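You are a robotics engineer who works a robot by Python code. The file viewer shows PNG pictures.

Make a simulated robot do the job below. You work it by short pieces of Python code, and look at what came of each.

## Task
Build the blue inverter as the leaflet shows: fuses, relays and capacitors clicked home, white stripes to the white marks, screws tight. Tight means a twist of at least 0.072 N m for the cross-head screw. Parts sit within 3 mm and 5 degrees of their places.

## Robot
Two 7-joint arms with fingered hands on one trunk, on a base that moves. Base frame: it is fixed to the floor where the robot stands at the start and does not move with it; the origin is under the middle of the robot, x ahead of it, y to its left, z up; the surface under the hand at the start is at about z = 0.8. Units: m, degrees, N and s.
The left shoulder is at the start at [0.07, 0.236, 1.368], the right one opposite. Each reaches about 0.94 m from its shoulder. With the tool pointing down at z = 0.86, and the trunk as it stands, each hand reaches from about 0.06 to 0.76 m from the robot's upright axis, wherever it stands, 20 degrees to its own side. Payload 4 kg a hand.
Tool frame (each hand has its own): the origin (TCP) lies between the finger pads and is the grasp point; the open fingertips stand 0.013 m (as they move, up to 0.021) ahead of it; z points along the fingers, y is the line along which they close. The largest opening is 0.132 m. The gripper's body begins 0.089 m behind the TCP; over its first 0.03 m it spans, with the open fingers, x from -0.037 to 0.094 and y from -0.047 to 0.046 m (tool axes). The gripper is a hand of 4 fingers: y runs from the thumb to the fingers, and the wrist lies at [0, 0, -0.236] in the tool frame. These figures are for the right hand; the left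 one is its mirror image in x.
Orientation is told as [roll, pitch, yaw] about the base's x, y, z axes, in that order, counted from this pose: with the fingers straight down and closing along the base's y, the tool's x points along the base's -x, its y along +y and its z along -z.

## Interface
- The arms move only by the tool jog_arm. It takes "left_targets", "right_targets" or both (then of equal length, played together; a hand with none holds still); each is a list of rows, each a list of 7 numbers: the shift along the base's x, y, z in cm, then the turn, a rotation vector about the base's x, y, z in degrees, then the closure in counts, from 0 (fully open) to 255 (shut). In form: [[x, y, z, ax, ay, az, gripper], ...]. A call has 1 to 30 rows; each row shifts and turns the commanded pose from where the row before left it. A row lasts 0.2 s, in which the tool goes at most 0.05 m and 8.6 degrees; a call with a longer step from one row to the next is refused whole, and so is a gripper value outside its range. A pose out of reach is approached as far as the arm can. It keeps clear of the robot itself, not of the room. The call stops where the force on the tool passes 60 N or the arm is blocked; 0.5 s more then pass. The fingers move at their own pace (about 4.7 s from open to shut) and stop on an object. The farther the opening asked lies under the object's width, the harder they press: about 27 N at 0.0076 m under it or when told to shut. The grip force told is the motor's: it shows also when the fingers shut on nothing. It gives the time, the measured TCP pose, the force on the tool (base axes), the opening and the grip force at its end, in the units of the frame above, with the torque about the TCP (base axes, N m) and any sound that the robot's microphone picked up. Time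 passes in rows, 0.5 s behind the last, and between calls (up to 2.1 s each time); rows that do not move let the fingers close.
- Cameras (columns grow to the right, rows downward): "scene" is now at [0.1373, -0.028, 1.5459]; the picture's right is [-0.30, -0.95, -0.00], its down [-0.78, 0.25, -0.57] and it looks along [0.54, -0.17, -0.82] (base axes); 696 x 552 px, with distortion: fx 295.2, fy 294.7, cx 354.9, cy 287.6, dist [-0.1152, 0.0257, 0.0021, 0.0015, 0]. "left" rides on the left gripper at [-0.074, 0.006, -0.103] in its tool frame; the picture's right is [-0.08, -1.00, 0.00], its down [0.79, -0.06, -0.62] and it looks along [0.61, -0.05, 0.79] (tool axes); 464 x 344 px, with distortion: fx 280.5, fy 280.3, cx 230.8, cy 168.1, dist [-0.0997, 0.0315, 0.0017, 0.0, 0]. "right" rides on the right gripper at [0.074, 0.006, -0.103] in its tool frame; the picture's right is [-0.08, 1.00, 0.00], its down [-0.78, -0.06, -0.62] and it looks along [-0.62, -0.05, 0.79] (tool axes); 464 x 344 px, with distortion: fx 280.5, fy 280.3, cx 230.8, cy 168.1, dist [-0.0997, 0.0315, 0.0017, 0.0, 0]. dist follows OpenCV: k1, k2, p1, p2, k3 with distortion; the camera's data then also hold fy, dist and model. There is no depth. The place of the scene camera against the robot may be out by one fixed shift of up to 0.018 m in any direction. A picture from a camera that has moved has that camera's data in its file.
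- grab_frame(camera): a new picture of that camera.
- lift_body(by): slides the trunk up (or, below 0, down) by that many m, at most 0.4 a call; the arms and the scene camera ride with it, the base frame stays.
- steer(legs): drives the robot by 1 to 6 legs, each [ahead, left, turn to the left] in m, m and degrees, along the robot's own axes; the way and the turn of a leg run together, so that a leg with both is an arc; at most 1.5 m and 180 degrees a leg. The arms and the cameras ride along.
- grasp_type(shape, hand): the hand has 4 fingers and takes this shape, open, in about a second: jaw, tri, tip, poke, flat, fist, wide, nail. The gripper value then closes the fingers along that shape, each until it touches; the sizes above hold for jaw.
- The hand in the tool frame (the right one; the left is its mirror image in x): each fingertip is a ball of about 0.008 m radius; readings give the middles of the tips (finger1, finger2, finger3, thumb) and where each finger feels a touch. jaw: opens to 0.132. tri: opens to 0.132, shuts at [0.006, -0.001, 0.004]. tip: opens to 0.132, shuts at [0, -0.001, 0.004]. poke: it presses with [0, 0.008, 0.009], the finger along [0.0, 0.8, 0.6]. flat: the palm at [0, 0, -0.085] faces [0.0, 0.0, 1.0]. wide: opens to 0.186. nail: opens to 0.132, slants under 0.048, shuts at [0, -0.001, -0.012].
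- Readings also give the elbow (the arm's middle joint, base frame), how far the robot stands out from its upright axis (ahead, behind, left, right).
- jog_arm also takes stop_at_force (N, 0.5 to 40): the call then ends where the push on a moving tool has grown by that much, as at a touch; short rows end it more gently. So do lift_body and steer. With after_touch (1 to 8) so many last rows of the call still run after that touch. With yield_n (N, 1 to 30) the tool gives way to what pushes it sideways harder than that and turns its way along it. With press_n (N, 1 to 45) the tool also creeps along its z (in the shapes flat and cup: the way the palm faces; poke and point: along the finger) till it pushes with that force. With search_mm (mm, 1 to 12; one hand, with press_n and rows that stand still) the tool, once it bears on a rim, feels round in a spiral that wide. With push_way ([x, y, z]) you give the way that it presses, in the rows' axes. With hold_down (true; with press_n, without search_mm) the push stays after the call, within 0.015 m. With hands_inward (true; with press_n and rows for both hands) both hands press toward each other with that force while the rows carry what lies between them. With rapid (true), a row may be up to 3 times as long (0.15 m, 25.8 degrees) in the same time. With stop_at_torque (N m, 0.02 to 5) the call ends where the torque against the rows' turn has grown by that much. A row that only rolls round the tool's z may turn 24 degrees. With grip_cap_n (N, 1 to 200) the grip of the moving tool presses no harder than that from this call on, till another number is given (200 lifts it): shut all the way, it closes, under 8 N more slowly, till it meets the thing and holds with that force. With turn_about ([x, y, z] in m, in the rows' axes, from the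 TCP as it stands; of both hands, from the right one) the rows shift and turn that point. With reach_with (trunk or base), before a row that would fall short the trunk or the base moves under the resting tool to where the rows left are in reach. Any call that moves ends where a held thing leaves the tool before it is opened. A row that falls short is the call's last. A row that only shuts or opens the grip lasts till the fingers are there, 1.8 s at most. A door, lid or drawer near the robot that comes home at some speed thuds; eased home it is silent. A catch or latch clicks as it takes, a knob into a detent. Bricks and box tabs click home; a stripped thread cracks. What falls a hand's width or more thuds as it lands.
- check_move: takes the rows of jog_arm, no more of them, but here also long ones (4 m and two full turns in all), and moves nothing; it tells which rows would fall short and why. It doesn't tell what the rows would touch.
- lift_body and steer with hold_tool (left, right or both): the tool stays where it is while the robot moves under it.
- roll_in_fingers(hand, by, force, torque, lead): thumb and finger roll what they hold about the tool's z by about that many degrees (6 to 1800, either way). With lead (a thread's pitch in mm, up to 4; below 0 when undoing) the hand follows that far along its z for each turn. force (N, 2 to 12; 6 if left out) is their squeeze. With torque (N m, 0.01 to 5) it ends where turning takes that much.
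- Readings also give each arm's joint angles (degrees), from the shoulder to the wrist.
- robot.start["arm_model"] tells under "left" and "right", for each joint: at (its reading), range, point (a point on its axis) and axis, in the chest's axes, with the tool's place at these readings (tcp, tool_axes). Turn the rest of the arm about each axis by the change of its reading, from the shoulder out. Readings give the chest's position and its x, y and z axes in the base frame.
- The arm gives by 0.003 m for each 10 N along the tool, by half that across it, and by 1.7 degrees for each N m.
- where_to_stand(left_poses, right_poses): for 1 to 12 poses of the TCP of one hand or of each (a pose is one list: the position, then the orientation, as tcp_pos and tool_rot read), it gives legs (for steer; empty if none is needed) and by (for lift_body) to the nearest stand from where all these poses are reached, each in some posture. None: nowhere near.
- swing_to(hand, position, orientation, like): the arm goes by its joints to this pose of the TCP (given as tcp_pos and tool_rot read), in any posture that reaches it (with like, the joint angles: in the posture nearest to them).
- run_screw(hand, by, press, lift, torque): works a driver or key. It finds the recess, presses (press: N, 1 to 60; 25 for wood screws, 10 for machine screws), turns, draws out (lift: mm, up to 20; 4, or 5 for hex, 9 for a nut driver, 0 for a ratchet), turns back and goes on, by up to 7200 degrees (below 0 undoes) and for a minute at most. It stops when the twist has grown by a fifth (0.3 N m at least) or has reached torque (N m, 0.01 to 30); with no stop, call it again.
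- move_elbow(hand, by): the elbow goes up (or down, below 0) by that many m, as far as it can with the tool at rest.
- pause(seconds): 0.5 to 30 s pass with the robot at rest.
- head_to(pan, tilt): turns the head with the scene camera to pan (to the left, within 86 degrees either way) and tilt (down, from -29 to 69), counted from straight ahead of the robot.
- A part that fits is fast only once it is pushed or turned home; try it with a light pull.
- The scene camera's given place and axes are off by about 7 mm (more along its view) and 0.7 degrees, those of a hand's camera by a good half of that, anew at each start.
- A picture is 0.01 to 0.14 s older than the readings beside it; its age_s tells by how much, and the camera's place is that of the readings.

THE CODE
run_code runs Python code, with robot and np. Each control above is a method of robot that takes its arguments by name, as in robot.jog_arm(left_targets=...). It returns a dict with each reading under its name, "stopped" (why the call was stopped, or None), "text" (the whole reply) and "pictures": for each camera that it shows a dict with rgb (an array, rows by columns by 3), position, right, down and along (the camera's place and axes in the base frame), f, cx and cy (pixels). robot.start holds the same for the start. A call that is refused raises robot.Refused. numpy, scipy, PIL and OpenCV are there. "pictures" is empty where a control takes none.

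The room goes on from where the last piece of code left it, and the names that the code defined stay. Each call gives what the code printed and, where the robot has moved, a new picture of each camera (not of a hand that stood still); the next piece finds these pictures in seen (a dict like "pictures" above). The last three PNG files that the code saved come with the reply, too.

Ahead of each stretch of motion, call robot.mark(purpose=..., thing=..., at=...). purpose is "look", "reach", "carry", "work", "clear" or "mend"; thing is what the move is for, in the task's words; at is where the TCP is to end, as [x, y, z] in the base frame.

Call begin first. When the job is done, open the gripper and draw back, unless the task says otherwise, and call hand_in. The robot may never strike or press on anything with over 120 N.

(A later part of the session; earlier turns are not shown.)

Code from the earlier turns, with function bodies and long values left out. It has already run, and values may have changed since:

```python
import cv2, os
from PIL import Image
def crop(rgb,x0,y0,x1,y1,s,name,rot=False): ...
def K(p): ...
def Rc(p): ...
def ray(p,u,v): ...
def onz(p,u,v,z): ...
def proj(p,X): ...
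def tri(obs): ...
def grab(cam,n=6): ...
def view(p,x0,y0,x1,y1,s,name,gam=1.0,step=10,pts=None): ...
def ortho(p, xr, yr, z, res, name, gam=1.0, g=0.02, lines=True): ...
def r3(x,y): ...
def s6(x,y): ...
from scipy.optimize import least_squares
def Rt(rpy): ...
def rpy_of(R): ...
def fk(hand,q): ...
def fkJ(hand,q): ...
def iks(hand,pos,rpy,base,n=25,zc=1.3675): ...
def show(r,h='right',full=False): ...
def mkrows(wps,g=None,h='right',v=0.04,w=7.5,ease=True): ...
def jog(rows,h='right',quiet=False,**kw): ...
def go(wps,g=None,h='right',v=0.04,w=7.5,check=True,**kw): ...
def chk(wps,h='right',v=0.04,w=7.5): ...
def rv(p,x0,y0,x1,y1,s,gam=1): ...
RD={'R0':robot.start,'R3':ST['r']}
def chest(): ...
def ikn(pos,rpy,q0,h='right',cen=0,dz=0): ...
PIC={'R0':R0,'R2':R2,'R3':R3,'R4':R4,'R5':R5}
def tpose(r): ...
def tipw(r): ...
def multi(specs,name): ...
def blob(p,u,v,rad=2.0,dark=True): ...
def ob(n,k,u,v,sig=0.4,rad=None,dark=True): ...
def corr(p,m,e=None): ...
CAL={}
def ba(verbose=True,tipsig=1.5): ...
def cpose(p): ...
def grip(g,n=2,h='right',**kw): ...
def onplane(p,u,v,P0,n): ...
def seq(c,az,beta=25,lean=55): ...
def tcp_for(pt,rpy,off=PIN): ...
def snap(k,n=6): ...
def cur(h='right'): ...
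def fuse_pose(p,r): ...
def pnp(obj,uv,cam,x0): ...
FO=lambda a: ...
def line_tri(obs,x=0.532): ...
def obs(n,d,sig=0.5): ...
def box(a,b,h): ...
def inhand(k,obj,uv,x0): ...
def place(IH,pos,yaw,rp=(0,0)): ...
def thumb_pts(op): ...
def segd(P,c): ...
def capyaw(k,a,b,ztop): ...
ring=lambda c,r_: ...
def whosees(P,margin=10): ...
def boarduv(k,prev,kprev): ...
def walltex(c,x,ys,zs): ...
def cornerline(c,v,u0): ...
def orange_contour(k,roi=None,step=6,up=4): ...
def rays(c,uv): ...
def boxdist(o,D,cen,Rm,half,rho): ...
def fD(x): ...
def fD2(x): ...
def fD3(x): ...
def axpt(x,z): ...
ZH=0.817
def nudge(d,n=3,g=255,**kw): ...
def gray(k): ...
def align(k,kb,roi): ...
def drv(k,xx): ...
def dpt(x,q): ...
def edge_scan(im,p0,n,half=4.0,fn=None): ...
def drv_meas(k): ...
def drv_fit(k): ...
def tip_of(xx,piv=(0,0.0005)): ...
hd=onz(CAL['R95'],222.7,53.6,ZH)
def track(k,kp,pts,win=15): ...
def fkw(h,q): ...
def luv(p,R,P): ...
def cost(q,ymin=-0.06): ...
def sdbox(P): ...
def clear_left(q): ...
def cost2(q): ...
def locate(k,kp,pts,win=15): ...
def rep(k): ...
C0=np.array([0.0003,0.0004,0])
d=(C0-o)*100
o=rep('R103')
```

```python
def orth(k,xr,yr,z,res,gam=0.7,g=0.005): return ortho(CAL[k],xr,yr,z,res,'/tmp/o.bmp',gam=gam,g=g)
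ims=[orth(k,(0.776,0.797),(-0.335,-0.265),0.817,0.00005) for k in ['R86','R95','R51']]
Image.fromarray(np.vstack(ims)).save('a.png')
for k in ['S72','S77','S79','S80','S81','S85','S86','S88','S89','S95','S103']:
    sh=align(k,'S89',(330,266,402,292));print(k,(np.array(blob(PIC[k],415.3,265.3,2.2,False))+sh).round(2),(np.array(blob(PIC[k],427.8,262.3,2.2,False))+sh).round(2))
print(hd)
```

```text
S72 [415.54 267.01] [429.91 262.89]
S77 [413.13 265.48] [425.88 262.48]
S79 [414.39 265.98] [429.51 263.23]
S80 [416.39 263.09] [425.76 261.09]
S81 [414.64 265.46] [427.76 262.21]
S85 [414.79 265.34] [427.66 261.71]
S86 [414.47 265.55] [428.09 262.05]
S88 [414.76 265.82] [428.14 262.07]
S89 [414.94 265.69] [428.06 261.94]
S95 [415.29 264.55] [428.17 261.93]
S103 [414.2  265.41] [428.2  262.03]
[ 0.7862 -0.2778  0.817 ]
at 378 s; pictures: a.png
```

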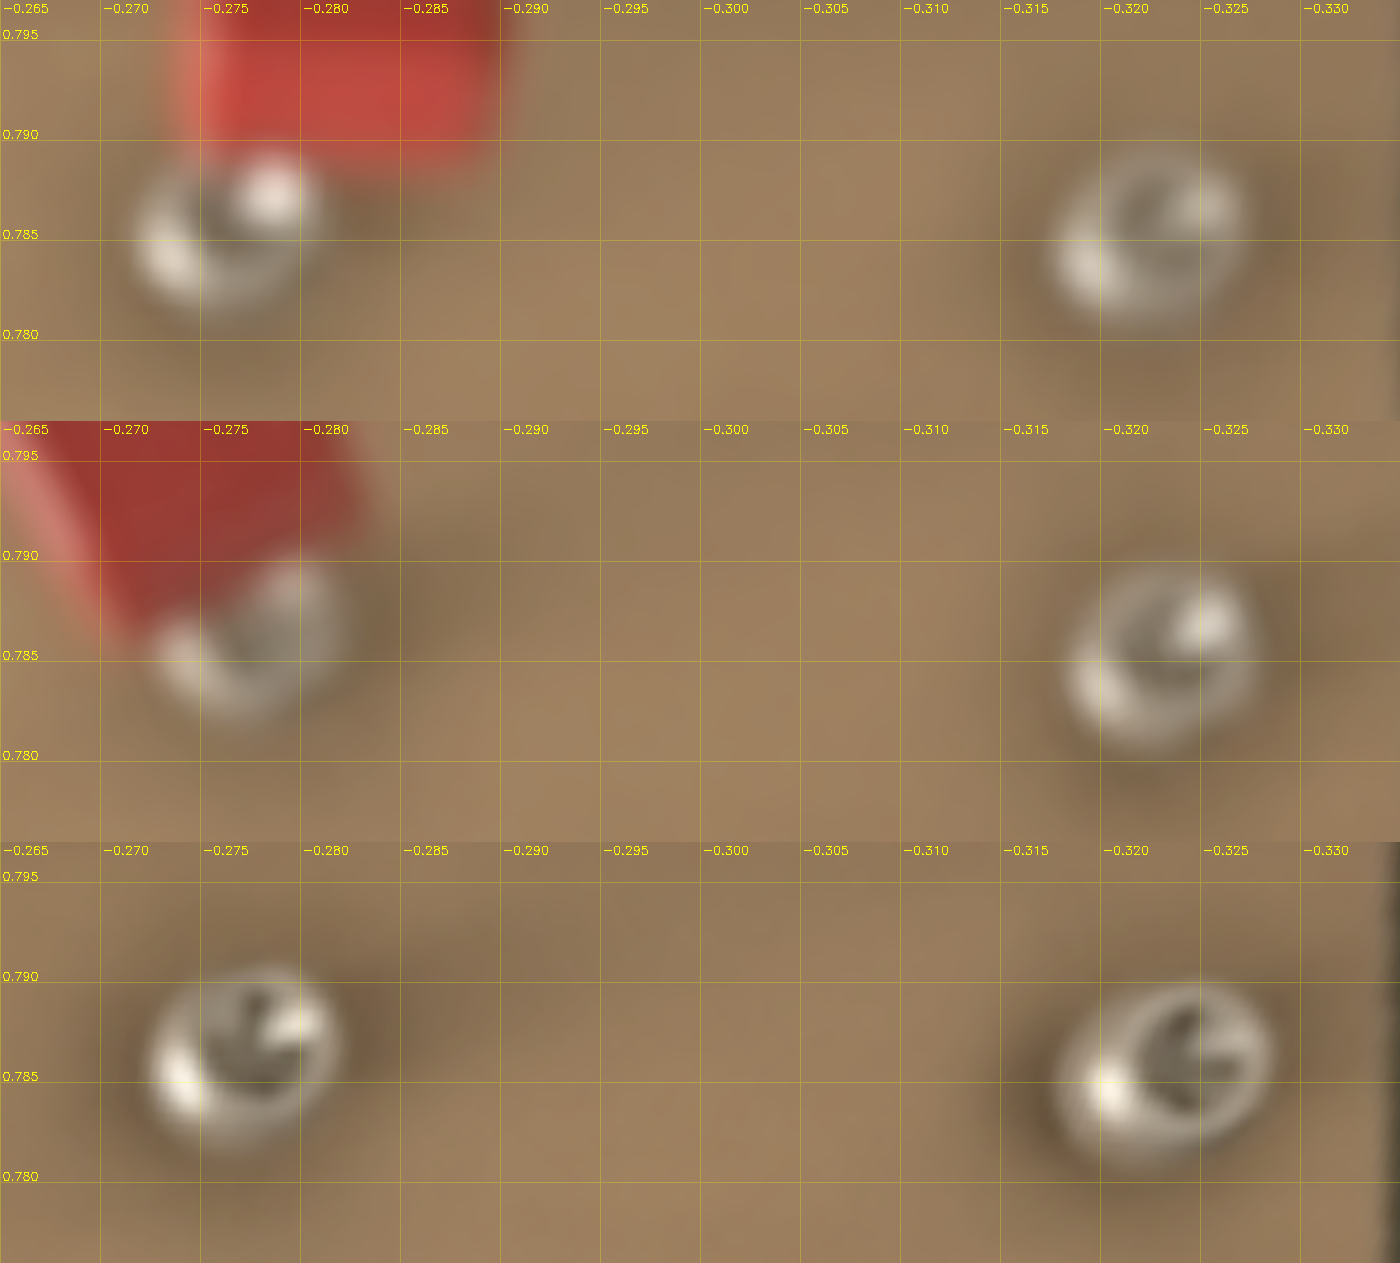

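```python
r=jog([[-0.03,-0.01,-0.1,0,0,0,255]]*3+[[-0.02,-0.02,0,0,0,0,255]]*4,press_n=6,push_way=[0,0,-1]);snap('R104');o=rep('R104')
r=jog([[-0.04,-0.045,0,0,0,0,255]]*3+[[0,0,0,0,0,0,255]]*4,press_n=18,push_way=[0,0,-1]);snap('R105');o=rep('R105');s=snap('S105',12)
multi([(CAL[k],408,257,424,273,22,0.8) for k in ['S102','S103','S105']]+[(CAL[k],210,45,240,65,12,0.7) for k in ['R104','R105']],'a.png')
```

```text
time: 379.4 | tcp_pos: [0.7843, -0.2766, 0.9565] | tool_rot: [1.3, -0.3, 29.2] | force: [-0.8, -0.4, 3.6] | ft_torque: [0.01, -0.01, 0.01] | opening: 0.0364 | grip_force: 26.8 | touch: [[0.0191, 0.0213, 0.0058], [-0.0001, 0.0223, 0.0051], [-0.0187, 0.0195, 0.0044], [0.0003, -0.0193, 0.0036]] | joint angles: [89.2, 71.3, -107.8, 72.2, -72.0, 6.6, -7.3] | elbow: [0.5184, -0.3379, 1.3559] | right joints allow a turn about the tool's z of: [180.0, -170.0] | chest position: [0.1359, 0.1104, 1.366] | STOP: None
R104 pose [ 0.7845 -0.2769  0.9564] [ 1.33 -0.28 29.21] cam-tcp [ 1.5 -2.  -0.8]
R104 driver [ -0.3   1.1 -24.8] [ 2.34 -1.33  0.13] mad 0.16 tip [ -4.1  -5.6 139. ] bar 214.9 232.0
R104 corr [ 0.8 -0.3 -1.4] 0.39 tcp z 955.0 tip in tool [ -1.4  -3.9 139. ] tip-screw [ 1.2  0.9 -1.1]
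time: 381.9 | tcp_pos: [0.7846, -0.2782, 0.9543] | tool_rot: [1.3, -0.4, 29.4] | force: [-0.4, -0.2, 13.6] | mean force: [-0.13, -0.14, 15.07] | ft_torque: [0.02, -0.01, 0.09] | opening: 0.0366 | grip_force: 26.9 | touch: [[0.0197, 0.021, 0.0051], [-0.0011, 0.0218, 0.0051], [-0.0195, 0.0194, 0.0049], [0.0006, -0.0203, 0.0029]] | joint angles: [88.9, 71.4, -107.7, 72.0, -71.5, 6.6, -7.7] | elbow: [0.5182, -0.3405, 1.3511] | right joints allow a turn about the tool's z of: [180.0, -170.0] | chest position: [0.1341, 0.1116, 1.3661] | STOP: None
R105 pose [ 0.7847 -0.2782  0.9545] [ 1.26 -0.44 29.44] cam-tcp [0.4 0.1 1.3]
R105 driver [ -0.5   0.9 -24.7] [ 2.38 -1.49  0.07] mad 0.16 tip [ -4.7  -5.9 139. ] bar 214.6 231.7
R105 corr [0.4 0.2 0.1] 0.36 tcp z 954.6 tip in tool [ -1.4  -3.7 139. ] tip-screw [ 1.3  0.4 -1.4]
at 384 s; pictures: scene, right, a.png
```

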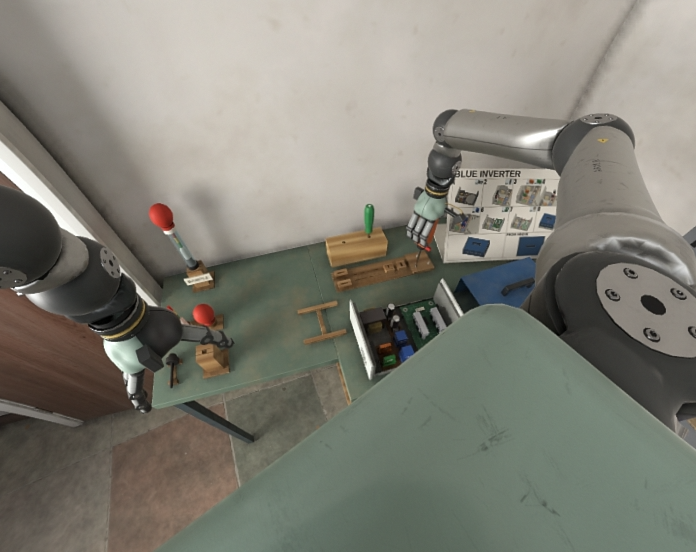

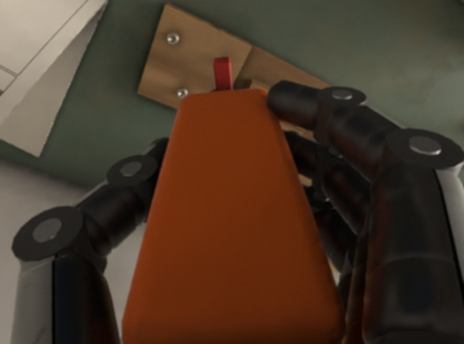

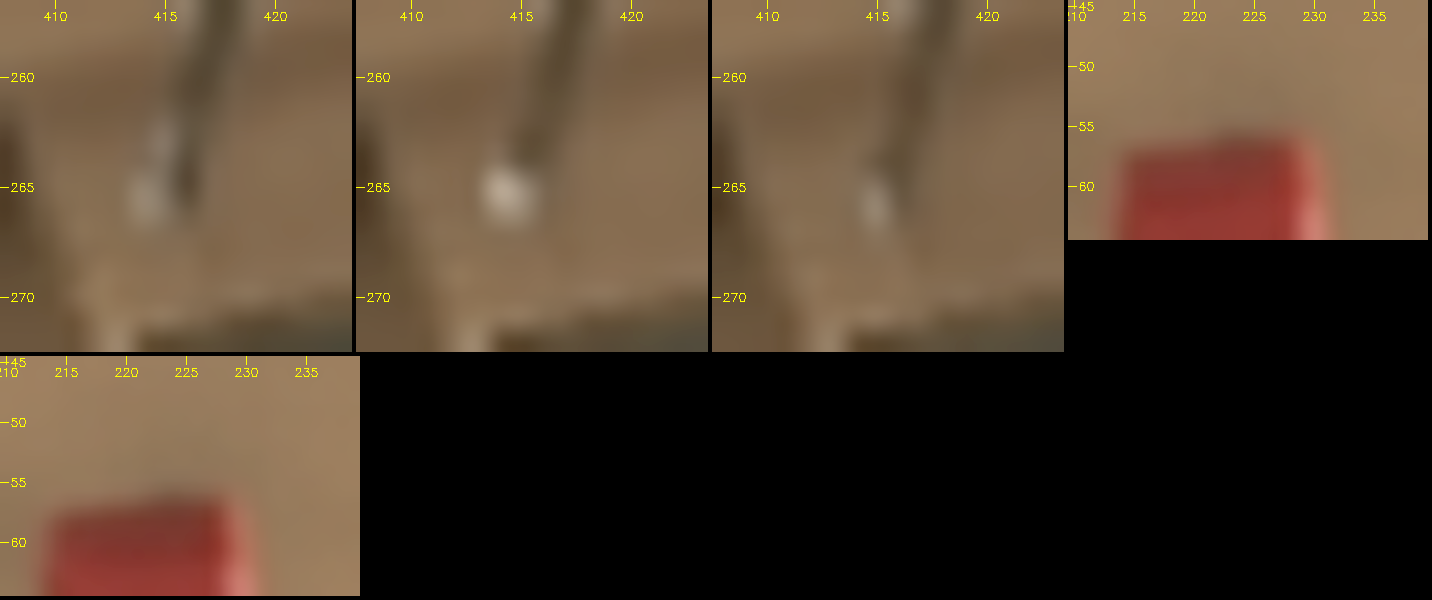

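```python
r=jog([[0.02,0.03,0.125,0,0,0,255]]*4+[[0,0,0.07,0,0,0,255]]*4+[[0,0,0.1,0,0,0,255]]*4);snap('R106');o=rep('R106');s=snap('S106',12)
multi([(CAL[k],408,257,424,273,22,0.8) for k in ['S103','S105','S106']]+[(CAL[k],210,45,240,65,12,0.7) for k in ['R103','R106']],'a.png')
```

```text
time: 389.0 | tcp_pos: [0.7853, -0.2775, 0.9583] | tool_rot: [1.3, -0.1, 29.2] | force: [-0.1, 1.0, -3.3] | ft_torque: [-0.04, -0.01, -0.03] | opening: 0.0362 | grip_force: 27.2 | touch: [[0.0188, 0.0202, 0.0055], [0.0004, 0.0221, 0.0045], [-0.0195, 0.0188, 0.0052], [-0.0002, -0.0198, 0.003]] | joint angles: [89.4, 71.6, -107.3, 72.6, -72.7, 6.3, -7.3] | elbow: [0.5179, -0.338, 1.3565] | right joints allow a turn about the tool's z of: [180.0, -170.0] | chest position: [0.1369, 0.1108, 1.3664] | STOP: None
R106 pose [ 0.7853 -0.2776  0.9583] [ 1.32 -0.09 29.18] cam-tcp [ 0.2 -0.9 -0.2]
R106 driver [ -0.4   1.1 -24.5] [ 2.42 -1.32  0.16] mad 0.17 tip [ -4.1  -5.9 139. ] bar 214.6 231.8
R106 corr [-0.3 -0.6  0. ] 0.74 tcp z 958.3 tip in tool [ -1.3  -4.1 139. ] tip-screw [ 0.5 -0.4  2.3]
at 389 s; pictures: scene, right, a.png
```

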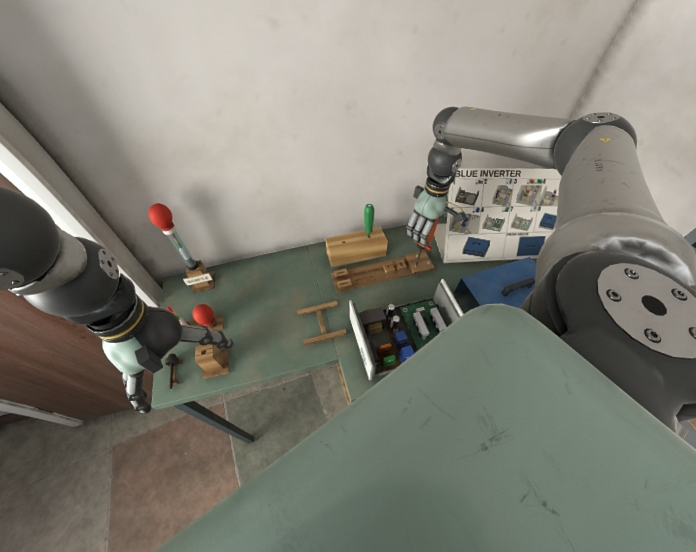

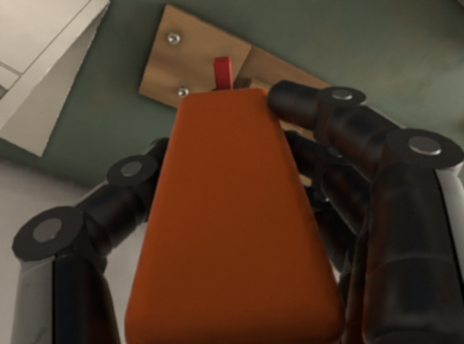

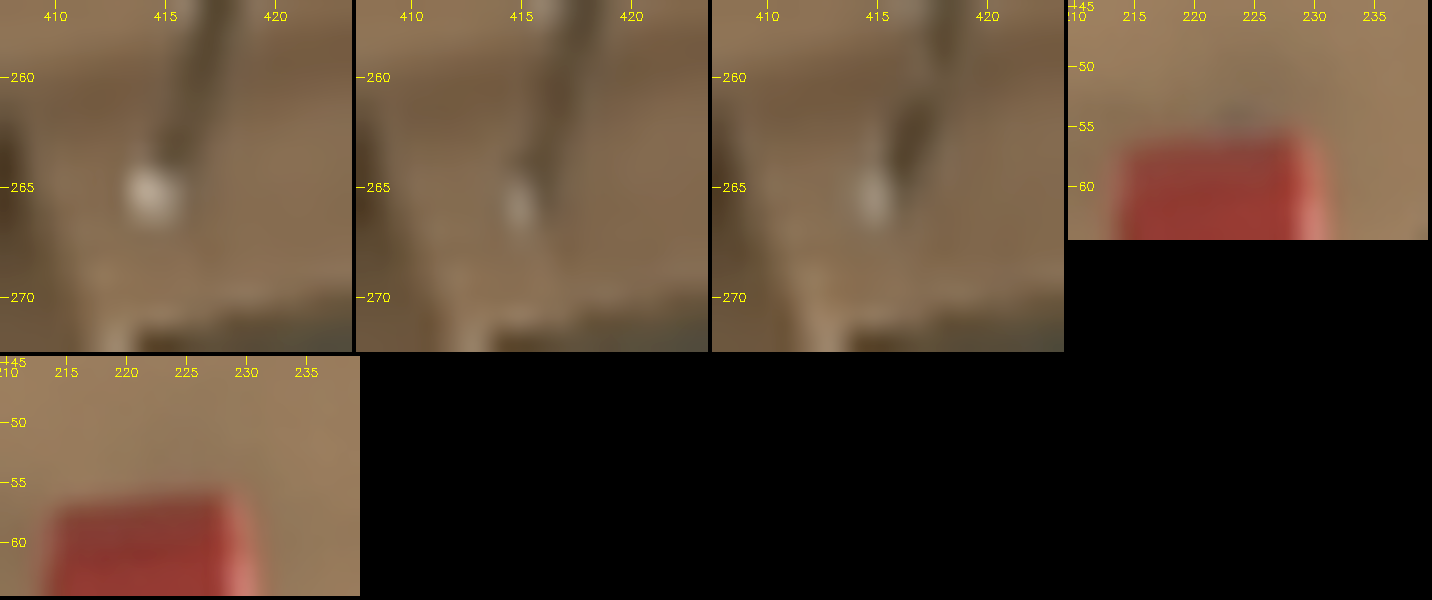

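```python
r=jog([[0,0.03,0.1,0,0,0,255]]*3+[[0,0,z,0,0,0,255] for z in (0.15,0.15,0.2,0.3,0.4,0.3)]);snap('R107');o=rep('R107');s=snap('S107',12)
multi([(CAL[k],405,252,427,273,22,0.8) for k in ['S106','S107']]+[(CAL[k],210,40,240,65,14,0.7) for k in ['R107']],'a.png')
```

```text
time: 391.2 | tcp_pos: [0.7844, -0.2784, 0.9779] | tool_rot: [1.3, -0.1, 29.2] | force: [0.5, -0.5, -3.7] | ft_torque: [0.0, -0.01, -0.01] | opening: 0.0362 | grip_force: 27.2 | touch: [[0.0195, 0.0212, 0.0043], [0.0005, 0.0219, 0.0056], [-0.0189, 0.0188, 0.005], [0.0001, -0.0197, 0.003]] | joint angles: [91.4, 72.4, -106.3, 73.8, -75.6, 5.7, -7.2] | elbow: [0.5125, -0.3431, 1.359] | right joints allow a turn about the tool's z of: [180.0, -170.0] | chest position: [0.1368, 0.1108, 1.3664] | STOP: None
R107 pose [ 0.7844 -0.2782  0.9779] [ 1.27 -0.05 29.2 ] cam-tcp [ 0.3  1.3 -0.3]
R107 driver [ -0.4   1.1 -24.6] [ 2.41 -1.31  0.16] mad 0.14 tip [ -4.1  -5.8 139. ] bar 214.6 231.8
R107 corr [-0.   1.2 -0.5] 0.39 tcp z 977.4 tip in tool [ -1.3  -4.  139. ] tip-screw [-0.2  0.6 21.3]
at 391 s; pictures: scene, right, a.png
```

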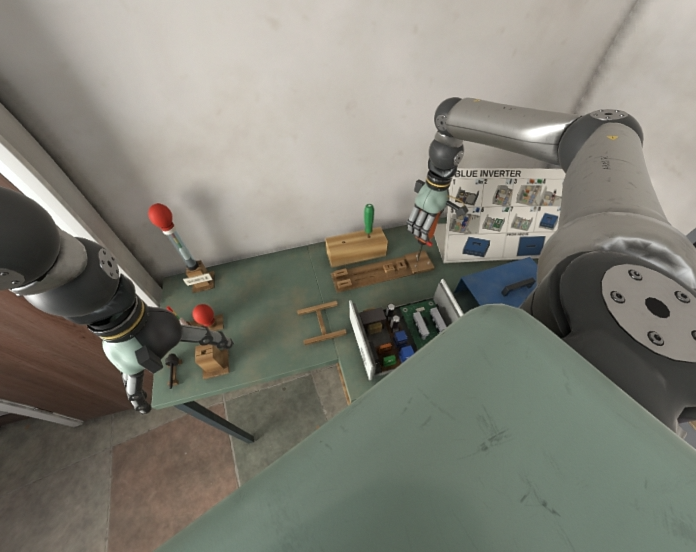

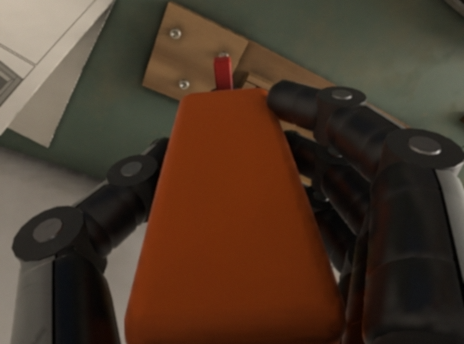

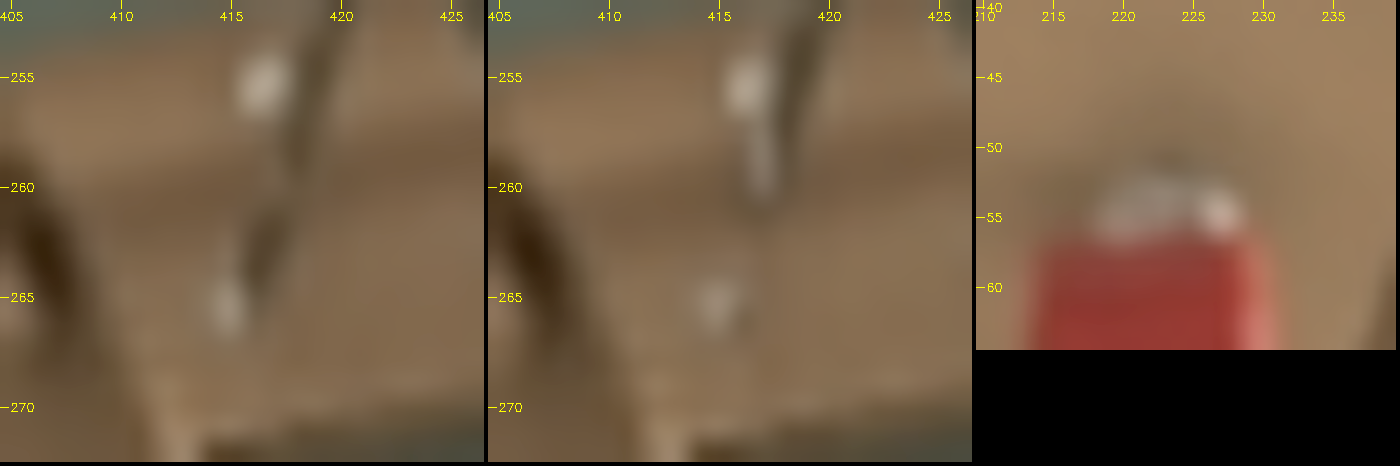

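```python
F86=[(177,56,ZH),(162,37,0.8125),(240,29,0.8125),(265,58,0.816),(283,74,0.816),(310,54,0.816),(117,58,0.806)]
HD86=onz(CAL['R86'],227,51.6,ZH)
def rep2(k,kp,F,target,tip=None):
    xx=drv_fit(k);e,m=locate(k,kp,F);p,R=cpose(PIC[k]);tp=tip_of(xx) if tip is None else tip;o=p+e+R@tp-target;print(k,'corr',(e*1000).round(1),m,'tcp z',round((p+e)[2]*1000,1),'tip in tool',(tip_of(xx)*1000).round(1),'tip-target',(o*1000).round(1));return o
TIP=np.array([-0.0007,-0.004,0.139]);p,R=cpose(PIC['R107'])
robot.mark(purpose='mend',thing='screw',at=[0.786,-0.277,0.954])
r=jog([[0.016,0,-0.32,0,0,-6,255]]*5,turn_about=[float(v) for v in R@TIP]);snap('R108');o=rep2('R108','R86',F86,HD86,TIP)
```

```text
time: 392.6 | tcp_pos: [0.7859, -0.2772, 0.9611] | tool_rot: [1.4, -0.1, -0.9] | force: [-0.1, -0.8, -3.2] | ft_torque: [0.03, -0.03, -0.01] | opening: 0.0362 | grip_force: 26.9 | touch: [[0.0187, 0.0213, 0.0052], [-0.0001, 0.0215, 0.0048], [-0.0187, 0.0186, 0.0046], [0.0, -0.0204, 0.0034]] | joint angles: [86.3, 72.2, -102.3, 72.8, -73.8, 4.7, 22.2] | elbow: [0.5146, -0.3402, 1.3498] | right joints allow a turn about the tool's z of: [150.0, -200.0] | chest position: [0.1366, 0.1106, 1.3664] | STOP: None
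R108 pose [ 0.7859 -0.2772  0.9611] [ 1.4  -0.03 -0.9 ] cam-tcp [-0.  -0.  -0.3]
R108 driver [ -0.3   1.4 -25. ] [ 1.81 -0.82  0.2 ] mad 0.19 tip [ -2.6  -3.8 139. ] bar 214.6 231.7
R108 corr [-0.2  0.9  0.2] 8.47 tcp z 961.2 tip in tool [ -0.7  -3.6 139. ] tip-target [ 0.9 -0.6  5.2]
at 393 s; pictures: scene, right
```

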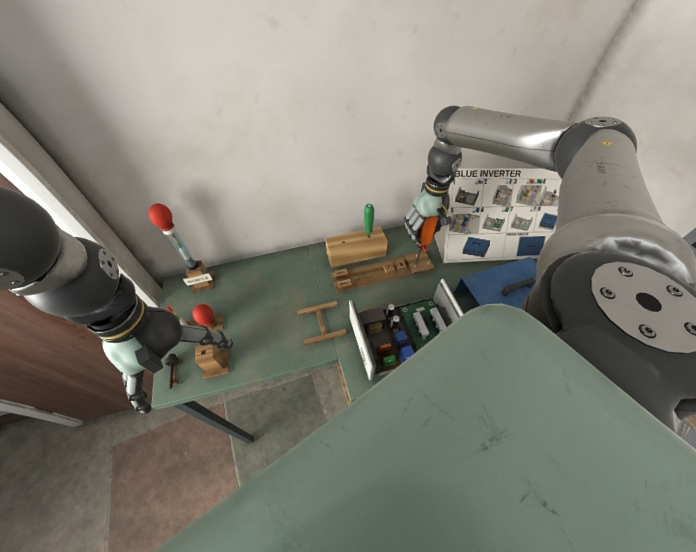

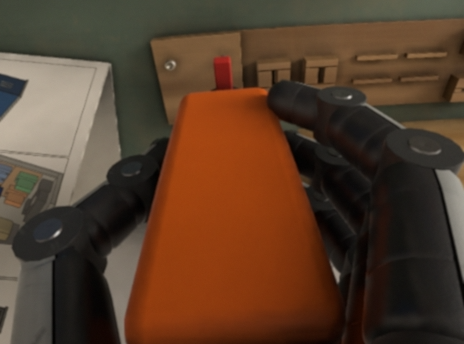

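```python
F86=[(177,56,ZH),(162,37,0.8125),(240,29,0.8125),(265,58,0.816),(310,54,0.816),(117,58,0.806),(350,53,0.81),(392,49,0.81),(430,47,0.81)]
r=jog([[-0.03,0.03,-0.2,0,0,0,255]]*2+[[0,0,0,0,0,0,255]]*6,press_n=5,push_way=[0,0,-1]);snap('R109');o=rep2('R108','R86',F86,HD86,TIP);o=rep2('R109','R86',F86,HD86,TIP);s=snap('S109',12)
for k in (102,104,109):
    r_=RD['R%d'%k];print(k,((fk('right',r_['right_joint angles'])[0][2]+r_['chest position'][2])*1000).round(1))
multi([(CAL[k],405,252,427,273,22,0.8) for k in ['S105','S109']]+[(CAL[k],210,40,240,65,14,0.7) for k in ['R109']],'a.png')
```

```text
time: 394.3 | tcp_pos: [0.7855, -0.2751, 0.9557] | tool_rot: [1.3, 0.0, -0.7] | force: [-1.0, 0.4, 1.6] | mean force: [0.05, -0.27, 2.68] | ft_torque: [-0.04, -0.03, 0.04] | opening: 0.0362 | grip_force: 26.8 | touch: [[0.0197, 0.0209, 0.0047], [0.0004, 0.0217, 0.0052], [-0.0184, 0.0188, 0.0049], [0.0001, -0.0208, 0.0027]] | joint angles: [85.6, 72.0, -102.2, 72.8, -73.2, 4.6, 22.3] | elbow: [0.5165, -0.3391, 1.3479] | right joints allow a turn about the tool's z of: [150.0, -200.0] | chest position: [0.1355, 0.1109, 1.3674] | STOP: None
R109 pose [ 0.7856 -0.2751  0.9557] [ 1.3   0.05 -0.73] cam-tcp [ 0.5  0.2 -0.2]
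R108 driver [ -0.3   1.4 -25. ] [ 1.81 -0.82  0.2 ] mad 0.19 tip [ -2.6  -3.8 139. ] bar 214.6 231.7
R108 corr [-0.2  0.9 -0.4] 0.72 tcp z 960.7 tip in tool [ -0.7  -3.6 139. ] tip-target [ 0.8 -0.5  4.6]
R109 driver [ -0.3   1.6 -24.6] [ 2.08 -1.19  0.13] mad 0.25 tip [ -3.7  -4.4 139. ] bar 214.3 231.4
R109 corr [-0.4  0.2  0.4] 0.41 tcp z 956.1 tip in tool [ -1.3  -4.3 139. ] tip-target [0.2 0.6 0. ]
102 960.5
104 960.0
109 962.5
at 397 s; pictures: scene, right, a.png
```

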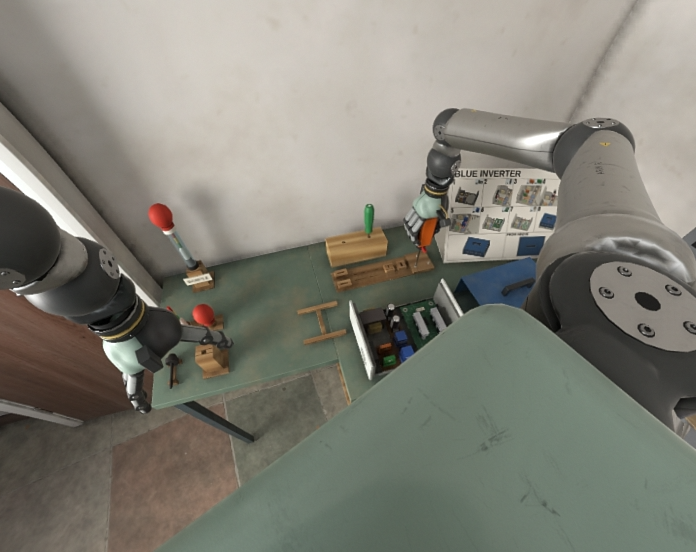

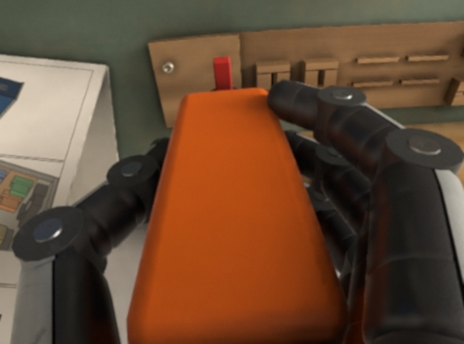

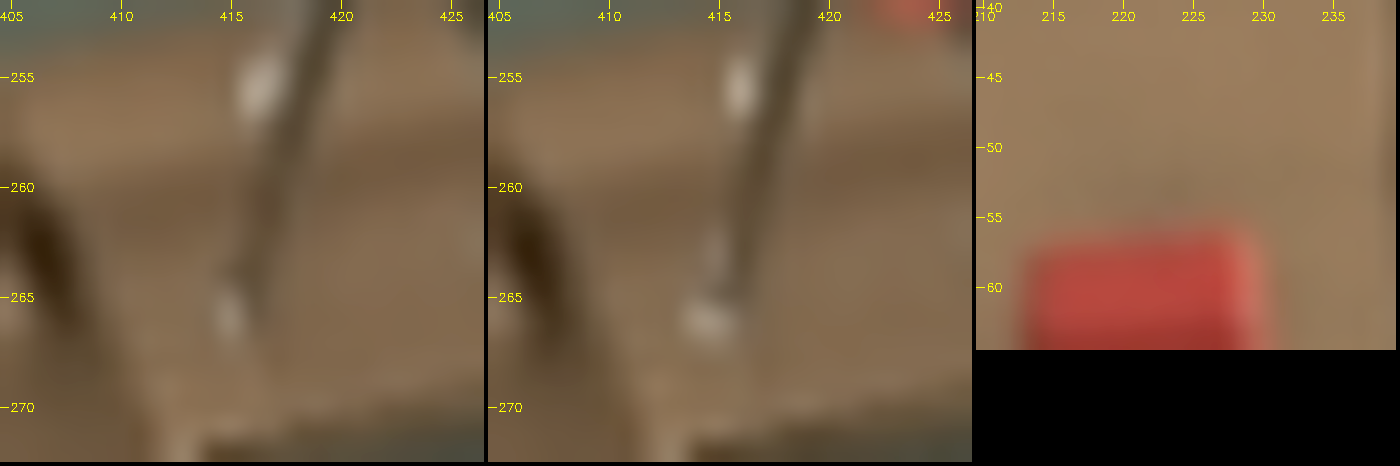

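```python
def ftmean(n=12):
    o=[]
    for i in range(n):
        a=robot.grab_frame(camera='right')
        if 'right_force' not in a: print(a.keys(),a['text']);return
        o.append([a['time'],*a['right_force'],*a['right_ft_torque']])
    o=np.array(o);print('t',o[0,0],o[-1,0],'mean',o[:,1:].mean(0).round(3),'sd',o[:,1:].std(0).round(3))
ftmean()
fr=[robot.grab_frame(camera='scene')['pictures']['scene']['rgb'][255:272,408:424] for i in range(8)]
Image.fromarray(np.hstack([cv2.resize(f,None,fx=11,fy=11,interpolation=cv2.INTER_CUBIC) for f in fr])).save('a.png')
```

```text
dict_keys(['stopped', 'text', 'taken', 'pictures']) taken
at 399 s; pictures: a.png
```

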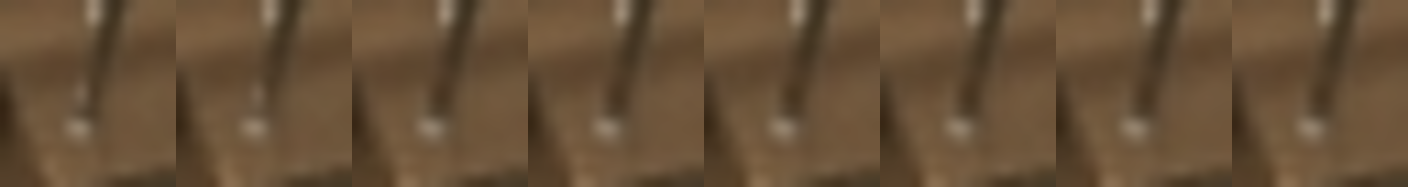

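```python
def locate(k,kp,pts,win=15):
    ga=gray(kp);gb=gray(k);W=np.array([onz(CAL[kp],*q) for q in pts]);res=0.0005;n=14;Wm=[];ok=[]
    gx,gy=np.meshgrid(np.arange(-n,n+1)*res,np.arange(-n,n+1)*res,indexing='ij');m_=8;hx,hy=np.meshgrid(np.arange(-n-m_,n+m_+1)*res,np.arange(-n-m_,n+m_+1)*res,indexing='ij')
    def patch(g,c,w,ax,ay):
        uv=proj(c,np.c_[w[0]+ax.ravel(),w[1]+ay.ravel(),np.full(ax.size,w[2])]).astype(np.float32);return cv2.remap(g,uv[:,0].reshape(ax.shape),uv[:,1].reshape(ax.shape),cv2.INTER_CUBIC)
    for w in W:
        sc=cv2.matchTemplate(patch(gb,CAL[k],w,hx,hy),patch(ga,CAL[kp],w,gx,gy),cv2.TM_CCOEFF_NORMED);su=cv2.resize(sc,None,fx=10,fy=10,interpolation=cv2.INTER_LANCZOS4);i=np.unravel_index(su.argmax(),su.shape)
        Wm.append(w+np.r_[((np.array(i)+.5)/10-.5-m_)*res,0]);ok.append(sc.max()>0.8)
    ok=np.array(ok);uv=proj(CAL[k],np.array(Wm)[ok])
    s_=least_squares(lambda t:np.r_[(proj(CAL[k],W[ok]-t*0.001)-uv).ravel(),t[2]*0.08],[0,0,0],loss='soft_l1',f_scale=0.2);return s_.x*0.001,(int(ok.sum()),float(np.abs(s_.fun).max().round(2)))
F86=F86+[(265,74,0.816),(310,71,0.816),(283,57,0.816),(328,54,0.816),(358,68,0.81),(398,66,0.81)]
rep2('R109','R86',F86,HD86,TIP);rep2('R104','R86',F86,HD86,TIP);rep2('R102','R86',F86,HD86,TIP);rep2('R100','R86',F86,HD86,TIP);rep2('R92','R86',F86,HD86,TIP)
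def tap(k,dyaw,up=0.7):
    p,R=cur();rows=[[0,0,up/3,0,0,0,255]]*3+[[0,0,0,0,0,dyaw/3,255]]*3+[[0,0,-0.15,0,0,0,255]]*2
    jog(rows,turn_about=[float(v) for v in R@TIP],quiet=True);snap('R%d'%k);snap('S%d'%k,8);o=rep2('R%d'%k,'R86',F86,HD86,TIP)
    d=-(o-[0.0002,0,0])*100;d[np.abs(d)<0.04]=0
    r=jog([[d[0]/2,d[1]/2,0,0,0,0,255]]*2+[[0,0,-0.05,0,0,0,255]]*14,stop_at_force=2.5);snap('R%d'%(k+1));snap('S%d'%(k+1),8);rep2('R%d'%(k+1),'R86',F86,HD86,TIP)
tap(110,-18)
multi([(CAL[k],405,252,427,273,20,0.8) for k in ['S109','S110','S111']],'a.png')
```

```text
R109 driver [ -0.3   1.6 -24.6] [ 2.08 -1.19  0.13] mad 0.25 tip [ -3.7  -4.4 139. ] bar 214.3 231.4
R109 corr [-0.3  0.3  0.4] (15, 4.64) tcp z 956.1 tip in tool [ -1.3  -4.3 139. ] tip-target [0.2 0.7 0.1]
R104 driver [ -0.3   1.1 -24.8] [ 2.34 -1.33  0.13] mad 0.16 tip [ -4.1  -5.6 139. ] bar 214.9 232.0
R104 corr [ 0.2 -0.  -0.8] (3, 1.57) tcp z 955.6 tip in tool [ -1.4  -3.9 139. ] tip-target [ 0.7 -0.6 -0.5]
R102 driver [ -0.4   1.1 -24.6] [ 2.37 -1.4   0.27] mad 0.17 tip [ -4.3  -5.7 139. ] bar 214.9 232.0
R102 corr [-0.8 -0.5  0.9] (3, 1.79) tcp z 955.4 tip in tool [ -1.4  -3.9 139. ] tip-target [ 1.  -0.4 -0.7]
R100 driver [ -0.6   1.1 -24.5] [ 2.32 -0.91  0.2 ] mad 0.19 tip [ -3.1  -5.6 139. ] bar 214.9 232.0
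R100 corr [-0.8  1.4 -0.6] (3, 0.09) tcp z 957.7 tip in tool [ -0.4  -3.9 139. ] tip-target [-2.1 -1.8  1.7]
R92 driver [  0.4   1.4 -27.6] [ 1.64 -0.31  0.32] mad 0.1 tip [ -0.4  -3.3 139. ] bar 214.5 231.1
R92 corr [-1.6  1.2  5.8] (3, 1.23) tcp z 961.5 tip in tool [ -1.2  -3.4 139. ] tip-target [-3.  -1.5  5.5]
R110 pose [ 0.7858 -0.2754  0.958 ] [  1.26  -0.05 -18.82] cam-tcp [ 0.3 -0.6  0.2]
R110 driver [ -0.2   1.7 -24.8] [ 2.   -1.08  0.2 ] mad 0.29 tip [ -3.2  -4.1 139. ] bar 214.4 231.4
R110 corr [-1.2  0.5  0.1] (13, 0.96) tcp z 958.1 tip in tool [ -1.3  -4.4 139. ] tip-target [-0.5  0.3  2. ]
time: 403.4 | tcp_pos: [0.7875, -0.2757, 0.9575] | tool_rot: [1.4, 0.0, -18.7] | force: [0.2, -0.9, -2.9] | ft_torque: [-0.06, 0.03, -0.04] | opening: 0.0359 | grip_force: 27.7 | touch: [[0.0191, 0.0207, 0.0051], [0.0002, 0.0209, 0.005], [-0.0187, 0.0192, 0.0053], [-0.0008, -0.0209, 0.0036]] | joint angles: [83.6, 72.4, -99.2, 73.2, -73.7, 3.4, 40.1] | elbow: [0.5124, -0.3428, 1.3439] | right joints allow a turn about the tool's z of: [130.0, -220.0] | chest position: [0.1355, 0.1095, 1.3662] | stopped in row 9 (right hand): the force on the tool changed by as much as was asked; the commanded pose now lies on the row's line, as far along as the tool got | STOP: stopped in row 9 (right hand): the force on the tool changed by as much as was asked; the commanded pose now lies on the row's line, as far along as the tool got
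R111 pose [ 0.7873 -0.2755  0.9573] [  1.34   0.02 -18.7 ] cam-tcp [-1.2  1.3 -1.2]
R111 driver [ -0.4   1.4 -24.7] [ 1.89 -0.78  0.19] mad 0.22 tip [ -2.6  -4.  139. ] bar 214.0 231.0
R111 corr [-1.4  0.5 -0.8] (13, 0.67) tcp z 956.5 tip in tool [ -0.5  -3.9 139. ] tip-target [0.7 0.4 0.4]
at 403 s; pictures: scene, right, a.png
```

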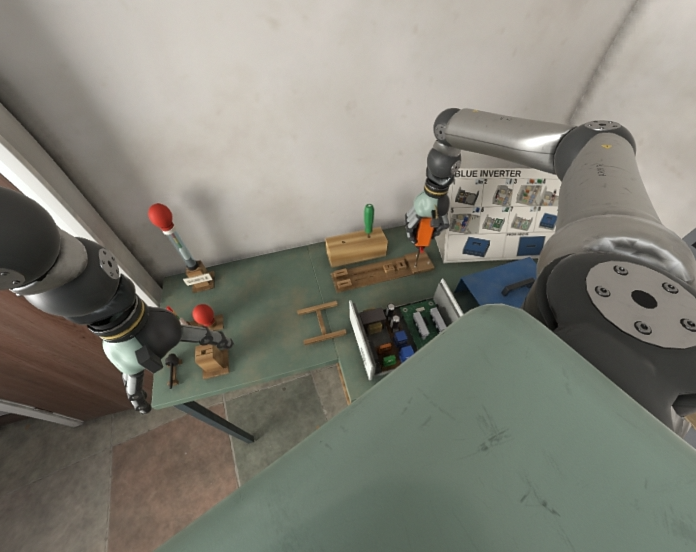

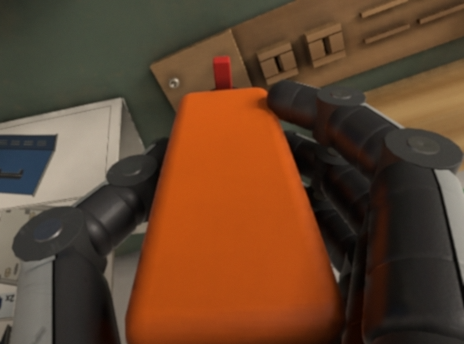

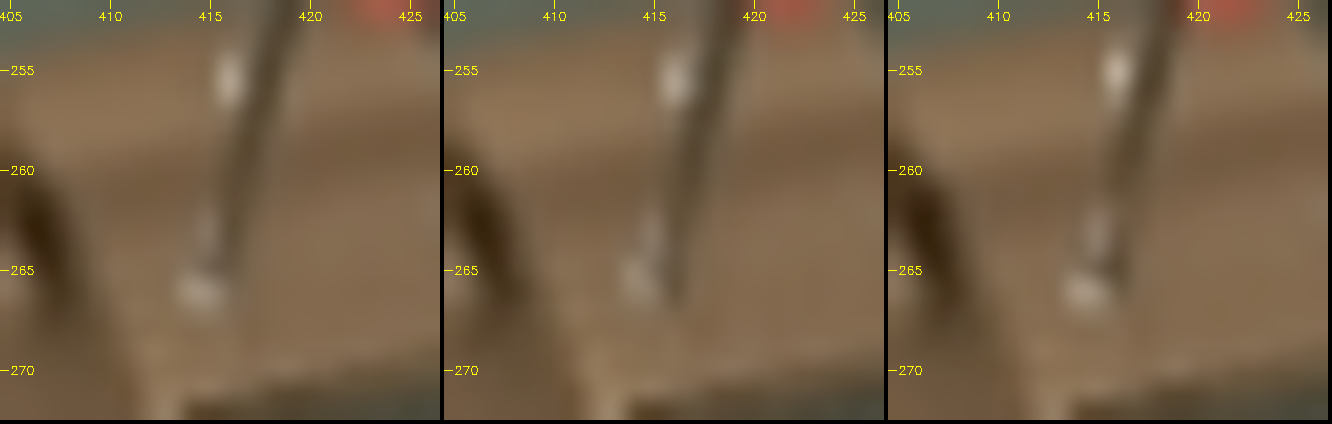

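```python
def zc(k): return (cpose(PIC[k])[0]+locate(k,'R86',F86)[0])[2]
tap(112,-20,0.6);last='R113'
if zc('R113')>0.9553: tap(114,-20,0.6);last='R115'
multi([(CAL[k],405,252,427,273,16,0.8) for k in ['S112','S113','S114','S115'] if k in CAL],'a.png')
```

```text
R112 pose [ 0.7877 -0.2759  0.9593] [  1.37   0.21 -38.99] cam-tcp [0.9 1.2 0.1]
R112 driver [  0.4   1.4 -27.4] [ 1.71 -0.46  0.29] mad 0.11 tip [ -0.9  -3.6 139. ] bar 214.2 231.1
R112 corr [-0.8  0.4 -1.1] (7, 0.99) tcp z 958.2 tip in tool [ -1.3  -3.4 139. ] tip-target [1.  0.1 2.2]
time: 408.1 | tcp_pos: [0.7853, -0.2762, 0.9567] | tool_rot: [1.3, 0.3, -38.9] | force: [0.0, 0.5, -4.2] | ft_torque: [0.0, 0.03, 0.0] | opening: 0.0359 | grip_force: 26.9 | touch: [[0.0191, 0.0207, 0.0051], [0.0002, 0.0207, 0.0054], [-0.0187, 0.0189, 0.0052], [-0.0007, -0.0209, 0.0025]] | joint angles: [81.4, 72.7, -95.9, 73.3, -74.4, 2.4, 59.9] | elbow: [0.5104, -0.3435, 1.341] | right joints allow a turn about the tool's z of: [110.0, -240.0] | chest position: [0.1356, 0.1094, 1.3662] | stopped in row 11 (right hand): the force on the tool changed by as much as was asked; the commanded pose now lies on the row's line, as far along as the tool got | STOP: stopped in row 11 (right hand): the force on the tool changed by as much as was asked; the commanded pose now lies on the row's line, as far along as the tool got
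R113 pose [ 0.7856 -0.2761  0.9567] [  1.29   0.33 -38.86] cam-tcp [ 1.8  0.4 -0.1]
R113 driver [  0.4   1.4 -27.3] [ 1.77 -0.6   0.28] mad 0.11 tip [ -1.3  -3.7 139. ] bar 214.1 231.0
R113 corr [ 0.4  0.6 -0.4] (7, 1.23) tcp z 956.3 tip in tool [ -1.6  -3.5 139. ] tip-target [-0.3  0.2  0.3]
R114 pose [ 0.7877 -0.277   0.9593] [  1.29   0.14 -59.  ] cam-tcp [ 1.5  1.6 -0.2]
R114 driver [  0.5   1.3 -27.6] [ 1.77 -0.45  0.31] mad 0.14 tip [ -0.8  -3.9 139. ] bar 213.9 230.7
R114 corr [-3.   1.7  5.6] (3, 0.77) tcp z 964.8 tip in tool [ -1.4  -3.2 139. ] tip-target [-1.5  0.3  8.8]
time: 412.0 | tcp_pos: [0.7872, -0.2765, 0.9574] | tool_rot: [1.3, 0.2, -59.0] | force: [1.3, -0.3, -2.7] | ft_torque: [0.01, 0.02, -0.04] | opening: 0.0359 | grip_force: 26.9 | touch: [[0.0182, 0.0208, 0.0055], [0.0, 0.0217, 0.0055], [-0.0194, 0.0196, 0.0055], [-0.0003, -0.0205, 0.0038]] | joint angles: [79.4, 72.7, -92.9, 73.1, -75.1, 1.0, 79.6] | elbow: [0.5107, -0.3468, 1.3412] | right joints allow a turn about the tool's z of: [90.0, -260.0] | chest position: [0.1356, 0.1096, 1.3661] | stopped in row 8 (right hand): the force on the tool changed by as much as was asked; the commanded pose now lies on the row's line, as far along as the tool got | STOP: stopped in row 8 (right hand): the force on the tool changed by as much as was asked; the commanded pose now lies on the row's line, as far along as the tool got
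R115 pose [ 0.7875 -0.2763  0.9574] [  1.24   0.17 -58.98] cam-tcp [ 2.1  1.3 -0.3]
R115 driver [  0.5   1.2 -27.6] [ 1.72 -0.41  0.31] mad 0.15 tip [ -0.7  -3.8 139. ] bar 214.0 230.7
R115 corr [-0.5  0.6  5.4] (3, 0.78) tcp z 962.7 tip in tool [ -1.4  -3.1 139. ] tip-target [ 0.7 -0.1  6.7]
at 412 s; pictures: scene, right, a.png
```

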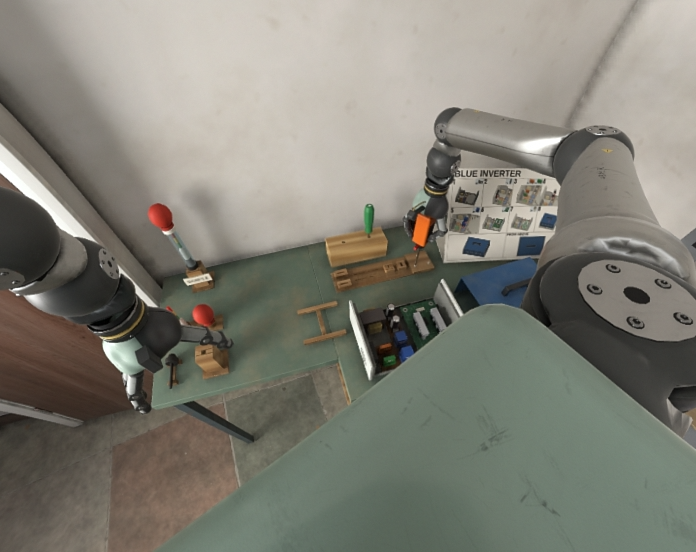

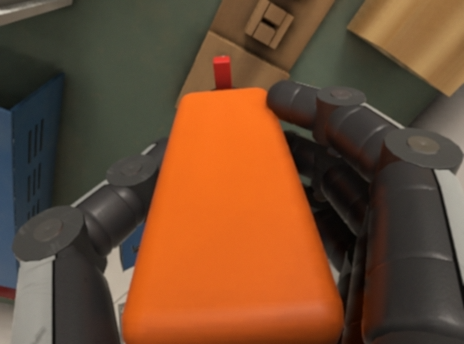

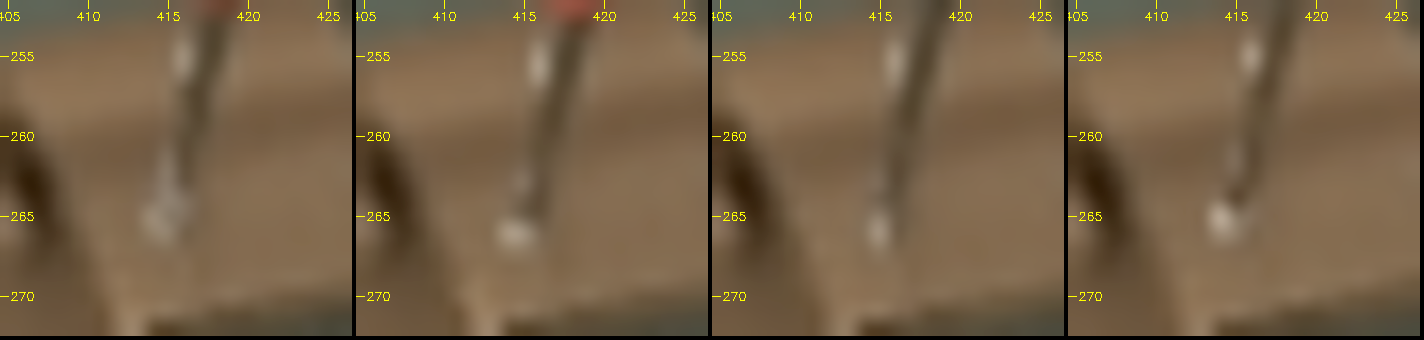

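```python
r=jog([[0,0,z,0,0,0,255] for z in (0.1,0.1,0.15,0.15,0.2,0.25,0.3,0.4,0.5,0.4)]);snap('R116');s=snap('S116',12)
multi([(CAL[k],405,252,427,273,22,0.8) for k in ['S115','S116']]+[(CAL[k],210,40,240,65,14,0.7) for k in ['R116']],'a.png')
```

```text
time: 414.6 | tcp_pos: [0.7862, -0.2766, 0.9843] | tool_rot: [1.3, 0.1, -59.0] | force: [0.2, -0.3, -3.3] | ft_torque: [0.02, -0.04, 0.02] | opening: 0.0359 | grip_force: 27.0 | touch: [[0.0197, 0.0206, 0.0045], [0.0001, 0.0211, 0.0056], [-0.0186, 0.019, 0.005], [-0.0006, -0.0207, 0.0033]] | joint angles: [81.8, 73.7, -91.4, 74.4, -79.1, 0.5, 79.8] | elbow: [0.5069, -0.3479, 1.3508] | right joints allow a turn about the tool's z of: [90.0, -250.0] | chest position: [0.1354, 0.1095, 1.3662] | STOP: None
R116 pose [ 0.7866 -0.2767  0.9843] [  1.29   0.13 -58.98] cam-tcp [ 2.7 -0.7  0.2]
at 415 s; pictures: scene, right, a.png
```

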